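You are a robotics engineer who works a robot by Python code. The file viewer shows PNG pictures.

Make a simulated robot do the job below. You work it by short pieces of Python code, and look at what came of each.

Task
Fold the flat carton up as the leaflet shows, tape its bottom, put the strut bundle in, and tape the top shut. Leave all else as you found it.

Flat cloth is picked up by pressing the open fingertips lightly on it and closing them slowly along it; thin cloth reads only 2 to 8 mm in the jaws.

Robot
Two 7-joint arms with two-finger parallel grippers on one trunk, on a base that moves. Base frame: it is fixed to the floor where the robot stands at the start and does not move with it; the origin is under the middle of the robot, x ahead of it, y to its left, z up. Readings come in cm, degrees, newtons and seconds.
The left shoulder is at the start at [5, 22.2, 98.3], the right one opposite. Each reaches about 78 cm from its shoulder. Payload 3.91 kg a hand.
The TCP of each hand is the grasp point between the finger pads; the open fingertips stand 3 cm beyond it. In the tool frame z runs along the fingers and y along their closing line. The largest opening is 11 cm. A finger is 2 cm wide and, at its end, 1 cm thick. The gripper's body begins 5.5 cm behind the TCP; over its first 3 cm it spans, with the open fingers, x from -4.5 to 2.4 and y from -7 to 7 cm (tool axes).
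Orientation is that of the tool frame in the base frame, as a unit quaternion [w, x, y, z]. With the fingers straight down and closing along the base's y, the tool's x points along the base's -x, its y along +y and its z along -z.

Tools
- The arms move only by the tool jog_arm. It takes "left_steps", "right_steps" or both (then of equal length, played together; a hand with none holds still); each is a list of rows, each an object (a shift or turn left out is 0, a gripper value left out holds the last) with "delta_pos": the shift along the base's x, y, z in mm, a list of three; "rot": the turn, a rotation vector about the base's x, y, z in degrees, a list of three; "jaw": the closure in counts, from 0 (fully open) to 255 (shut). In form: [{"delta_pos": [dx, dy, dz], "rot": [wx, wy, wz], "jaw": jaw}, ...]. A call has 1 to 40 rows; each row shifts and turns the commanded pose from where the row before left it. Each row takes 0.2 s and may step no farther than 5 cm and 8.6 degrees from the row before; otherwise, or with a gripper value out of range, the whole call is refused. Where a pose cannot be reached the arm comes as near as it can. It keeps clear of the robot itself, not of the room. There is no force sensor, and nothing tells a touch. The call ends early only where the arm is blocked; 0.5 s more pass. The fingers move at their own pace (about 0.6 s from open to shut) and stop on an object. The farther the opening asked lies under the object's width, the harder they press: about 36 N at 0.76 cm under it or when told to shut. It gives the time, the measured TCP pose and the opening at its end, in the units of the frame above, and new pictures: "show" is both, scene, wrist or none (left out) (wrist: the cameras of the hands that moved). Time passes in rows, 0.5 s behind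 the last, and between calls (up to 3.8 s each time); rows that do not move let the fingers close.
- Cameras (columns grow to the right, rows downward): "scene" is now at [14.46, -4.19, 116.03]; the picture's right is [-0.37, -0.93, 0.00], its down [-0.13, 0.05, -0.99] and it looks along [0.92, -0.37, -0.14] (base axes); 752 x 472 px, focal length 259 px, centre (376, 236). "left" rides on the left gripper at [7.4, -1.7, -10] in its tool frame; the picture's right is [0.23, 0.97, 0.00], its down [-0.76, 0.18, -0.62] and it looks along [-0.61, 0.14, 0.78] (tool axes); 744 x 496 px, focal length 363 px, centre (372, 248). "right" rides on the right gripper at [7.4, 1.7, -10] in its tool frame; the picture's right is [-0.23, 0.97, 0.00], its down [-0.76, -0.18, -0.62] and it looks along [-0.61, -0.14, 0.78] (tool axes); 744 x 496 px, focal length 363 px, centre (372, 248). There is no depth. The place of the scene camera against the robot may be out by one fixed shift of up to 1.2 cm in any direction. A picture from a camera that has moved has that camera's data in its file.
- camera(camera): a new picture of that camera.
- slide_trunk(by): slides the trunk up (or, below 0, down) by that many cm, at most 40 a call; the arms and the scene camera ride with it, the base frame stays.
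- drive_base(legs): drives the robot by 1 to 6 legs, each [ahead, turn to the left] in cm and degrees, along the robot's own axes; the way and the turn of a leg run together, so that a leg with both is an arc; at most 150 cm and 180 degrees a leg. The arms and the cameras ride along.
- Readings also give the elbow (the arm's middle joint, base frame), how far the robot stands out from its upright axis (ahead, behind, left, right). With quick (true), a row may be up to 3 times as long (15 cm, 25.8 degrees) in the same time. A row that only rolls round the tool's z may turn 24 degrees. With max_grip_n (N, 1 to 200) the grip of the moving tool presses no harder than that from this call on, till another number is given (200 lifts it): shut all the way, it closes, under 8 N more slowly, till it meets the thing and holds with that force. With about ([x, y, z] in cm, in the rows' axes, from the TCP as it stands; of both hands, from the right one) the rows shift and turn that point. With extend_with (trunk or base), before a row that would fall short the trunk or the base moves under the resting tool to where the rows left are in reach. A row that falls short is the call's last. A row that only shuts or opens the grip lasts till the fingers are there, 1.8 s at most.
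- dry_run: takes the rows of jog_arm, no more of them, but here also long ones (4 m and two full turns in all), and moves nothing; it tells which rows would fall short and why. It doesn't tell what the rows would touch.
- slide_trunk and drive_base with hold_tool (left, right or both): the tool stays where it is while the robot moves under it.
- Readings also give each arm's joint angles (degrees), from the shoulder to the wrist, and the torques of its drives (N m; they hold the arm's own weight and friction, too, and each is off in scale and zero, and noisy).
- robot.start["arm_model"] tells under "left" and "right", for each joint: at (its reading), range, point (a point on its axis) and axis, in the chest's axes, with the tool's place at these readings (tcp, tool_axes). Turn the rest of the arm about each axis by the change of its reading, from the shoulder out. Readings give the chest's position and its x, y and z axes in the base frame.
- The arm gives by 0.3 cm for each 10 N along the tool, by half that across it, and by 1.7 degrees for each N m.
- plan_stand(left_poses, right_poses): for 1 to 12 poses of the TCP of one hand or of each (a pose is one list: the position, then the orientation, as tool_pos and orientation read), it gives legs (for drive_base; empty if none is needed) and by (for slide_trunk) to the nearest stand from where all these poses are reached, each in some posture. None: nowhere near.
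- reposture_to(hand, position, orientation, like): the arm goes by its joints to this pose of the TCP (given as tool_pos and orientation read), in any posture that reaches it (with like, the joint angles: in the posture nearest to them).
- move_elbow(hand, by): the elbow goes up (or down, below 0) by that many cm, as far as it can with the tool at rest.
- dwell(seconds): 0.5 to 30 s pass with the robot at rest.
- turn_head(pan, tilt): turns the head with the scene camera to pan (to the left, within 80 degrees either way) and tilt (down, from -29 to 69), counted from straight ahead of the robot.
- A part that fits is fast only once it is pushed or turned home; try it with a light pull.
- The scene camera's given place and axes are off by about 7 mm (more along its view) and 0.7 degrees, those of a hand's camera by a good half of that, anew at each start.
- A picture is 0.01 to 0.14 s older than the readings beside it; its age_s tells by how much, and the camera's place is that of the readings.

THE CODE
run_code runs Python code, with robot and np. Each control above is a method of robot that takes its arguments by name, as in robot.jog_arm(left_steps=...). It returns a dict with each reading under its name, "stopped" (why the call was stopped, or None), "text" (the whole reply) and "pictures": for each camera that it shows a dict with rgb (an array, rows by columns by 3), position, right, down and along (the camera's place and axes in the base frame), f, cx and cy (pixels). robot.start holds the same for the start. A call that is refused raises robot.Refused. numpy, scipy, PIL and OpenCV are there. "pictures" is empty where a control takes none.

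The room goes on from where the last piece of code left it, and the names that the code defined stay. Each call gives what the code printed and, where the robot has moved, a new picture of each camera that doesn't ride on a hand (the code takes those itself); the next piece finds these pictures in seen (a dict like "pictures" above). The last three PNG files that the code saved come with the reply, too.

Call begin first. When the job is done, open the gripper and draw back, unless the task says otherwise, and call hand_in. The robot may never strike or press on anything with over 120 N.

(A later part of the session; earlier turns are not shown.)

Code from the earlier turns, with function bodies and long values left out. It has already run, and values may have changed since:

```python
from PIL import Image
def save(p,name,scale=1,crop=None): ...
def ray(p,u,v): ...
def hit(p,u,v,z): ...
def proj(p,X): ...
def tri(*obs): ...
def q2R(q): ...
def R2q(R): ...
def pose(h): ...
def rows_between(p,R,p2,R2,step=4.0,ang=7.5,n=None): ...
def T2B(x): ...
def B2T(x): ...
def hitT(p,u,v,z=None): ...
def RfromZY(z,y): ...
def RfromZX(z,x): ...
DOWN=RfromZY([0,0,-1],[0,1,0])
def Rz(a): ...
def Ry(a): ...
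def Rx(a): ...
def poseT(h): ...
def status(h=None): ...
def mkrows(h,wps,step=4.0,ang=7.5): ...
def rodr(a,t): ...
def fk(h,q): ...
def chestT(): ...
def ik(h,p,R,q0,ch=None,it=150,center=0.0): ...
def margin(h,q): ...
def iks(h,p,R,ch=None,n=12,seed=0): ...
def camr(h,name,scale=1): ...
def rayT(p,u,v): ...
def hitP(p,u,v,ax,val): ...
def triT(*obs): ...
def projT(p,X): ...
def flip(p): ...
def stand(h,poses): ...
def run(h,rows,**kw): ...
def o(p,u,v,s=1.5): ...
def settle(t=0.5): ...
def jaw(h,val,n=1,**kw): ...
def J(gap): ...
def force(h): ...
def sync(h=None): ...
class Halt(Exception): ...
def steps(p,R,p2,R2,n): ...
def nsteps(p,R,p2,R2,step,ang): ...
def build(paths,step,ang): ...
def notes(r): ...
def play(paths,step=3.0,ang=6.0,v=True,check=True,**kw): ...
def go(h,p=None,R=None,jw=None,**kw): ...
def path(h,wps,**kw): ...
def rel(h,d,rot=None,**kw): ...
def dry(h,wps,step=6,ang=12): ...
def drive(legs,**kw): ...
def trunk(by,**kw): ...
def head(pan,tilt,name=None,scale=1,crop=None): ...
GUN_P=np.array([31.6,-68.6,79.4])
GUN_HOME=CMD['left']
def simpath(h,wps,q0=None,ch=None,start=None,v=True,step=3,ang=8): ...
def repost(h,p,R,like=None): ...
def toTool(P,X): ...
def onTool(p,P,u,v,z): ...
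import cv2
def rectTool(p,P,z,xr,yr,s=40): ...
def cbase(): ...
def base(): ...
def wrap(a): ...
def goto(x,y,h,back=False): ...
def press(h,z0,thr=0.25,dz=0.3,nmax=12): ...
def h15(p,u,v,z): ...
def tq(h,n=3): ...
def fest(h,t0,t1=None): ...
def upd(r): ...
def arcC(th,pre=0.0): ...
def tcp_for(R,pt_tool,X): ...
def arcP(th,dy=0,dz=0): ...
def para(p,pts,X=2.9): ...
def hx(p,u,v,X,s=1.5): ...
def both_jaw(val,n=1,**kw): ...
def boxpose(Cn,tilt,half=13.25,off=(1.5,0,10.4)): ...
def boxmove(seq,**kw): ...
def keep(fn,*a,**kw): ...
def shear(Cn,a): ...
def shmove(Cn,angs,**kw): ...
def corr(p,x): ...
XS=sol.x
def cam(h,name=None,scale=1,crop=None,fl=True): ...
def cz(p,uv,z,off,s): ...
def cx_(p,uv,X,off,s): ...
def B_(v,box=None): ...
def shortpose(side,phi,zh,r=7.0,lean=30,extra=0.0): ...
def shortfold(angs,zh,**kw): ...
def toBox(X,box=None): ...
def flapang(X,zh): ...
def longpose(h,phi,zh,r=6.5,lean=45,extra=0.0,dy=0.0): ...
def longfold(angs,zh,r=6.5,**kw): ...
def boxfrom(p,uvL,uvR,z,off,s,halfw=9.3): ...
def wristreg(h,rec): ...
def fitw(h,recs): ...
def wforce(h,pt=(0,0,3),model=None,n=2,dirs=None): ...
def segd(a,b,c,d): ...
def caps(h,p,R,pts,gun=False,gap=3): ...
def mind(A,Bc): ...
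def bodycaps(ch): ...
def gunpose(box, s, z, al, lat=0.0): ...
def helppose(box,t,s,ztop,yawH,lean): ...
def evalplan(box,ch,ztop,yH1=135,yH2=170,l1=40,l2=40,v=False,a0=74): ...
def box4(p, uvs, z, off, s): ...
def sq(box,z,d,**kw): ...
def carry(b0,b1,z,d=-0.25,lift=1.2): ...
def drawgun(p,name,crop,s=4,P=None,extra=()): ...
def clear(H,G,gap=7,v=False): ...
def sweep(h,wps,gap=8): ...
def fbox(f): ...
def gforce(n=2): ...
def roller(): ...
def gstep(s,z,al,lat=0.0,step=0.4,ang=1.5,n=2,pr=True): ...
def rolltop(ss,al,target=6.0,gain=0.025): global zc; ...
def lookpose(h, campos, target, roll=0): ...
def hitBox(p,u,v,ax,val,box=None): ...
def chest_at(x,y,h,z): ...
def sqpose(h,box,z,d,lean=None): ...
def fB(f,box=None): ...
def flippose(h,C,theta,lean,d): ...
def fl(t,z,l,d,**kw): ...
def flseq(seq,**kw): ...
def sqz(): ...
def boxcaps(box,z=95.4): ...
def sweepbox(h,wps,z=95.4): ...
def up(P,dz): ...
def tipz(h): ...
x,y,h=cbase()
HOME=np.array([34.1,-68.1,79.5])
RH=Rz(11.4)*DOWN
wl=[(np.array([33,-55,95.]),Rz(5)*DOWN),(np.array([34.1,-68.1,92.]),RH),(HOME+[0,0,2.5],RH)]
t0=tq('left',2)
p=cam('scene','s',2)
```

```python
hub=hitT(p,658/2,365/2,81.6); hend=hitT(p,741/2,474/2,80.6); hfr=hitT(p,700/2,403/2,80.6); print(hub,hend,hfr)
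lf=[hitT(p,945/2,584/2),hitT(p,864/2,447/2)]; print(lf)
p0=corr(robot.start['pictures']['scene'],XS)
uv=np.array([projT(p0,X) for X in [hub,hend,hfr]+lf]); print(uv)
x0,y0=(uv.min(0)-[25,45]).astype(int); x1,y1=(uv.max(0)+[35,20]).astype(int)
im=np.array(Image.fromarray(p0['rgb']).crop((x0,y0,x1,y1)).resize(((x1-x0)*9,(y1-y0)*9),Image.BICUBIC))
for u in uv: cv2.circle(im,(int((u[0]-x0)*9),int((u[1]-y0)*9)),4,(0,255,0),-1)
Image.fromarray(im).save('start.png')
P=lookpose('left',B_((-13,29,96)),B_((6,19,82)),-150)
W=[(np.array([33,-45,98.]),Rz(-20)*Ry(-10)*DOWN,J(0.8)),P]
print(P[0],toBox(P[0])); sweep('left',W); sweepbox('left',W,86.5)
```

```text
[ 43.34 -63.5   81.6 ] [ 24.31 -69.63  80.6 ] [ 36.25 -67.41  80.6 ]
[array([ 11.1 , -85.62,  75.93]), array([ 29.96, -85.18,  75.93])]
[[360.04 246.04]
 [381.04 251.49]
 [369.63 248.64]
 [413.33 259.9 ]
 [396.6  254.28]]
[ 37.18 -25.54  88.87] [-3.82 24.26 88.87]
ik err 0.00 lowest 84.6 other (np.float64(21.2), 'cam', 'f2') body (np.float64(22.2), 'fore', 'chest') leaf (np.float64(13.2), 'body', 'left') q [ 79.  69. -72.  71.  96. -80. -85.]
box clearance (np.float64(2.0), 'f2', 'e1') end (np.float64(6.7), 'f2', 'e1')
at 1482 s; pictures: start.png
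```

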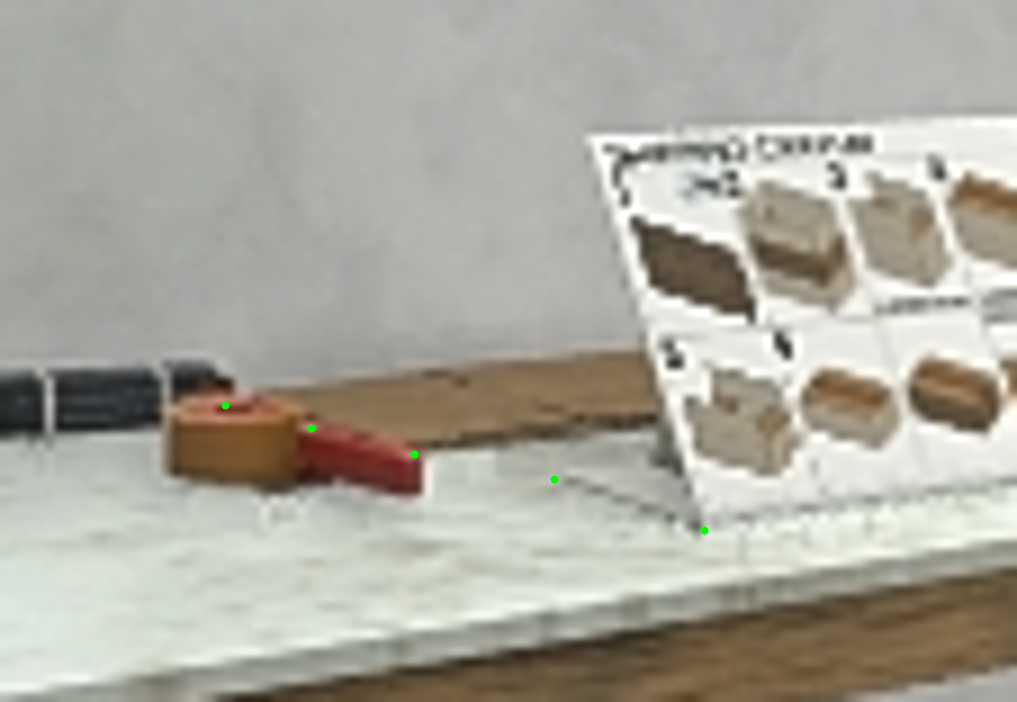

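```python
W=[(np.array([33,-45,99.]),Rz(-20)*Ry(-10)*DOWN,J(0.8)),(P[0]+[0,0,7],P[1]),P]
sweepbox('left',W,86.5)
play({'left':W},step=1.8,ang=5)
pl_=cam('left','l',2)
```

```text
box clearance (np.float64(6.6), 'f2', 'e1') end (np.float64(6.7), 'f2', 'e1')
left p [ 37.27 -25.33  88.88] z [ 0.22 -0.28 -0.93] y [ 0.96 -0.09  0.26] gap 0.88 q [75.4, 68.8, -66.9, 70.2, 94.8, -80.7, -85.3] elb [  4.37 -15.89 103.11]
at 1489 s; pictures: scene, l.png
```

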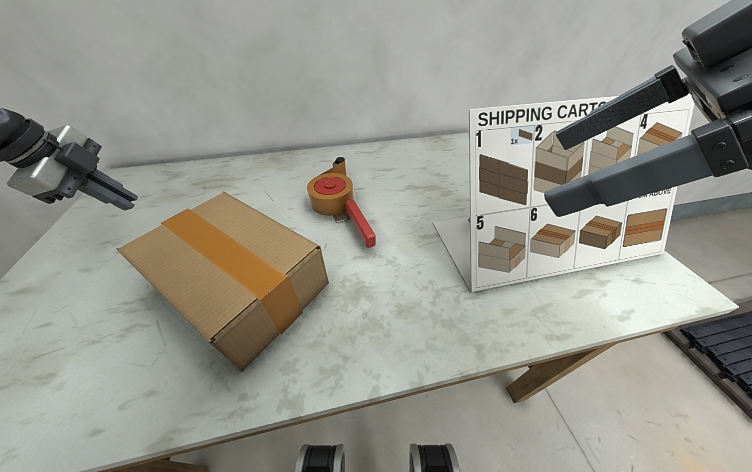

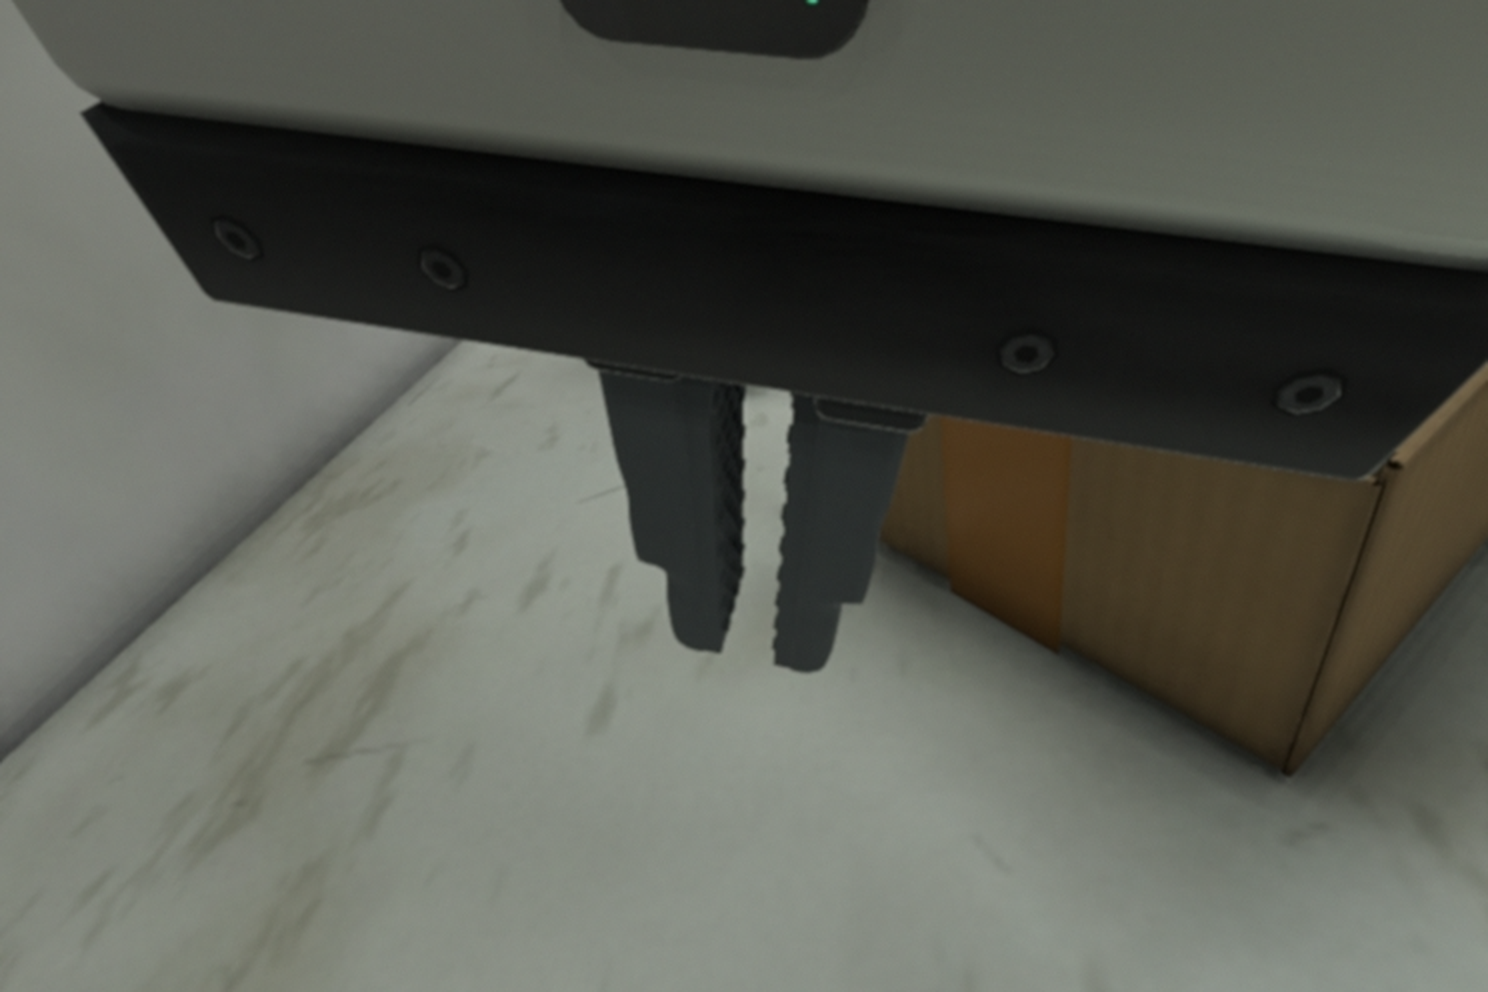

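```python
go('left',P[0]+[0,0,7.5],P[1],step=1.5,v=False); settle()
pl_=cam('left','l',3,(400,170,744,440))
go('left',[20,-24,104],Rz(-45)*Ry(-25)*DOWN,jw=0,step=2,ang=5)
drive([[0,12],[-28,0]])
upd(robot.dwell(seconds=10))
p=head(8,36,'s',3,(180,110,640,380)); status()
```

```text
left p [ 19.9  -23.82 104.04] z [ 0.3  -0.3  -0.91] y [ 0.71  0.7  -0.  ] gap 10.99 q [88.1, 98.4, -57.7, 106.2, 109.0, -95.5, -19.6] elb [ -9.24  -9.96 106.94]
base T -50.4 -60.3 head -0.4 chest z 105.7
left p [-16.12 -15.55 104.  ] z [ 0.35 -0.23 -0.91] y [0.55 0.84 0.  ] gap 10.99 q [88.1, 98.4, -57.6, 106.3, 109.0, -95.6, -19.6] elb [-47.57  -8.49 106.9 ]
right p [-18.48 -78.34 106.59] z [ 0.34  0.58 -0.75] y [-0.86  0.51 -0.  ] gap 10.95 q [88.4, 76.2, -49.7, 134.0, 115.6, -75.4, 4.3] elb [ -37.2  -111.29  106.8 ]
at 1509 s; pictures: scene, l.png, s.png
```

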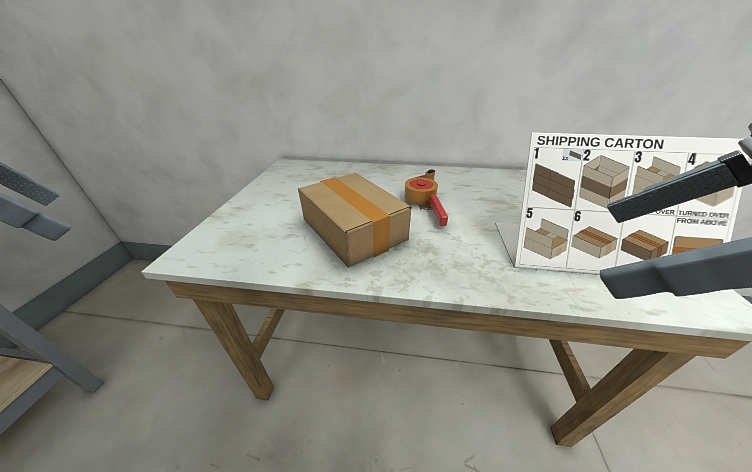

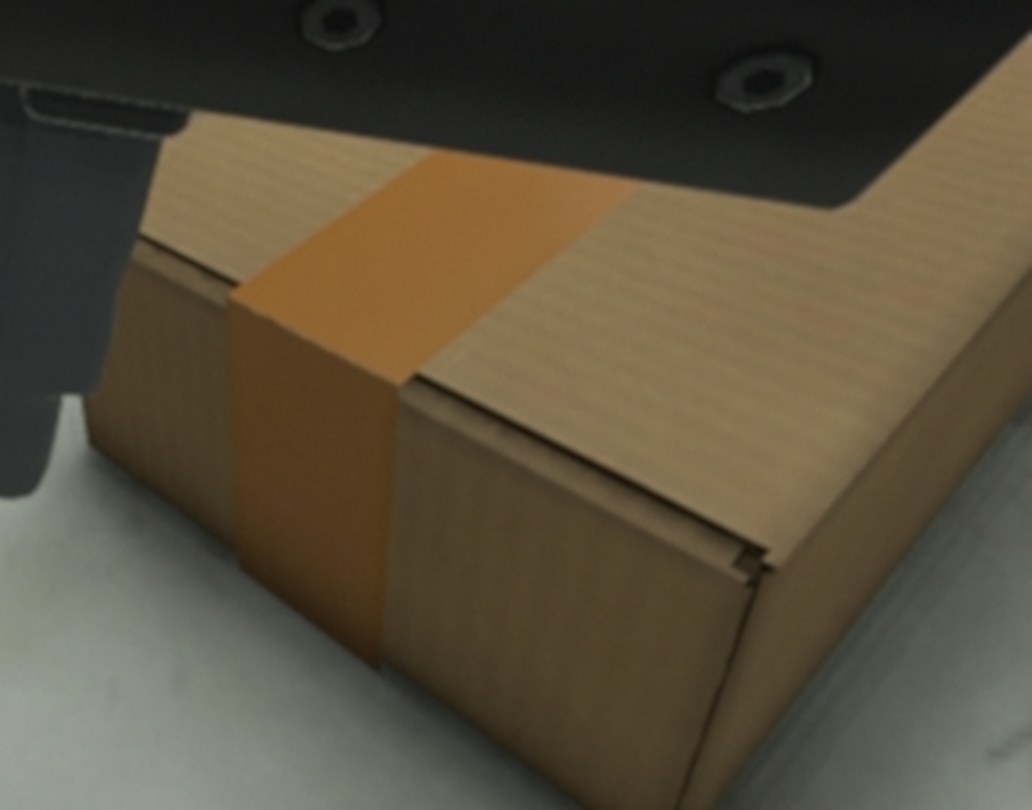

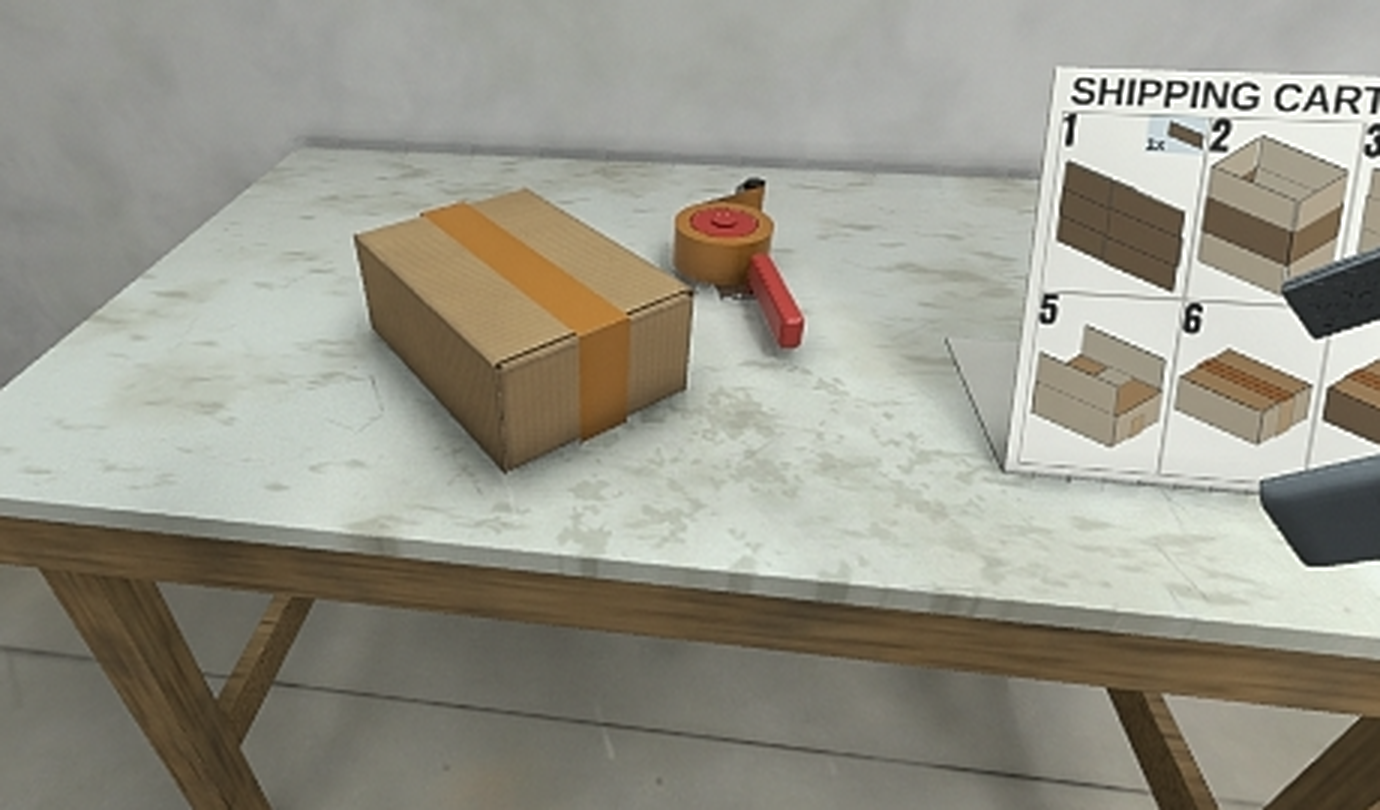

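Request:
hand_in()

```text
Handed in.
```

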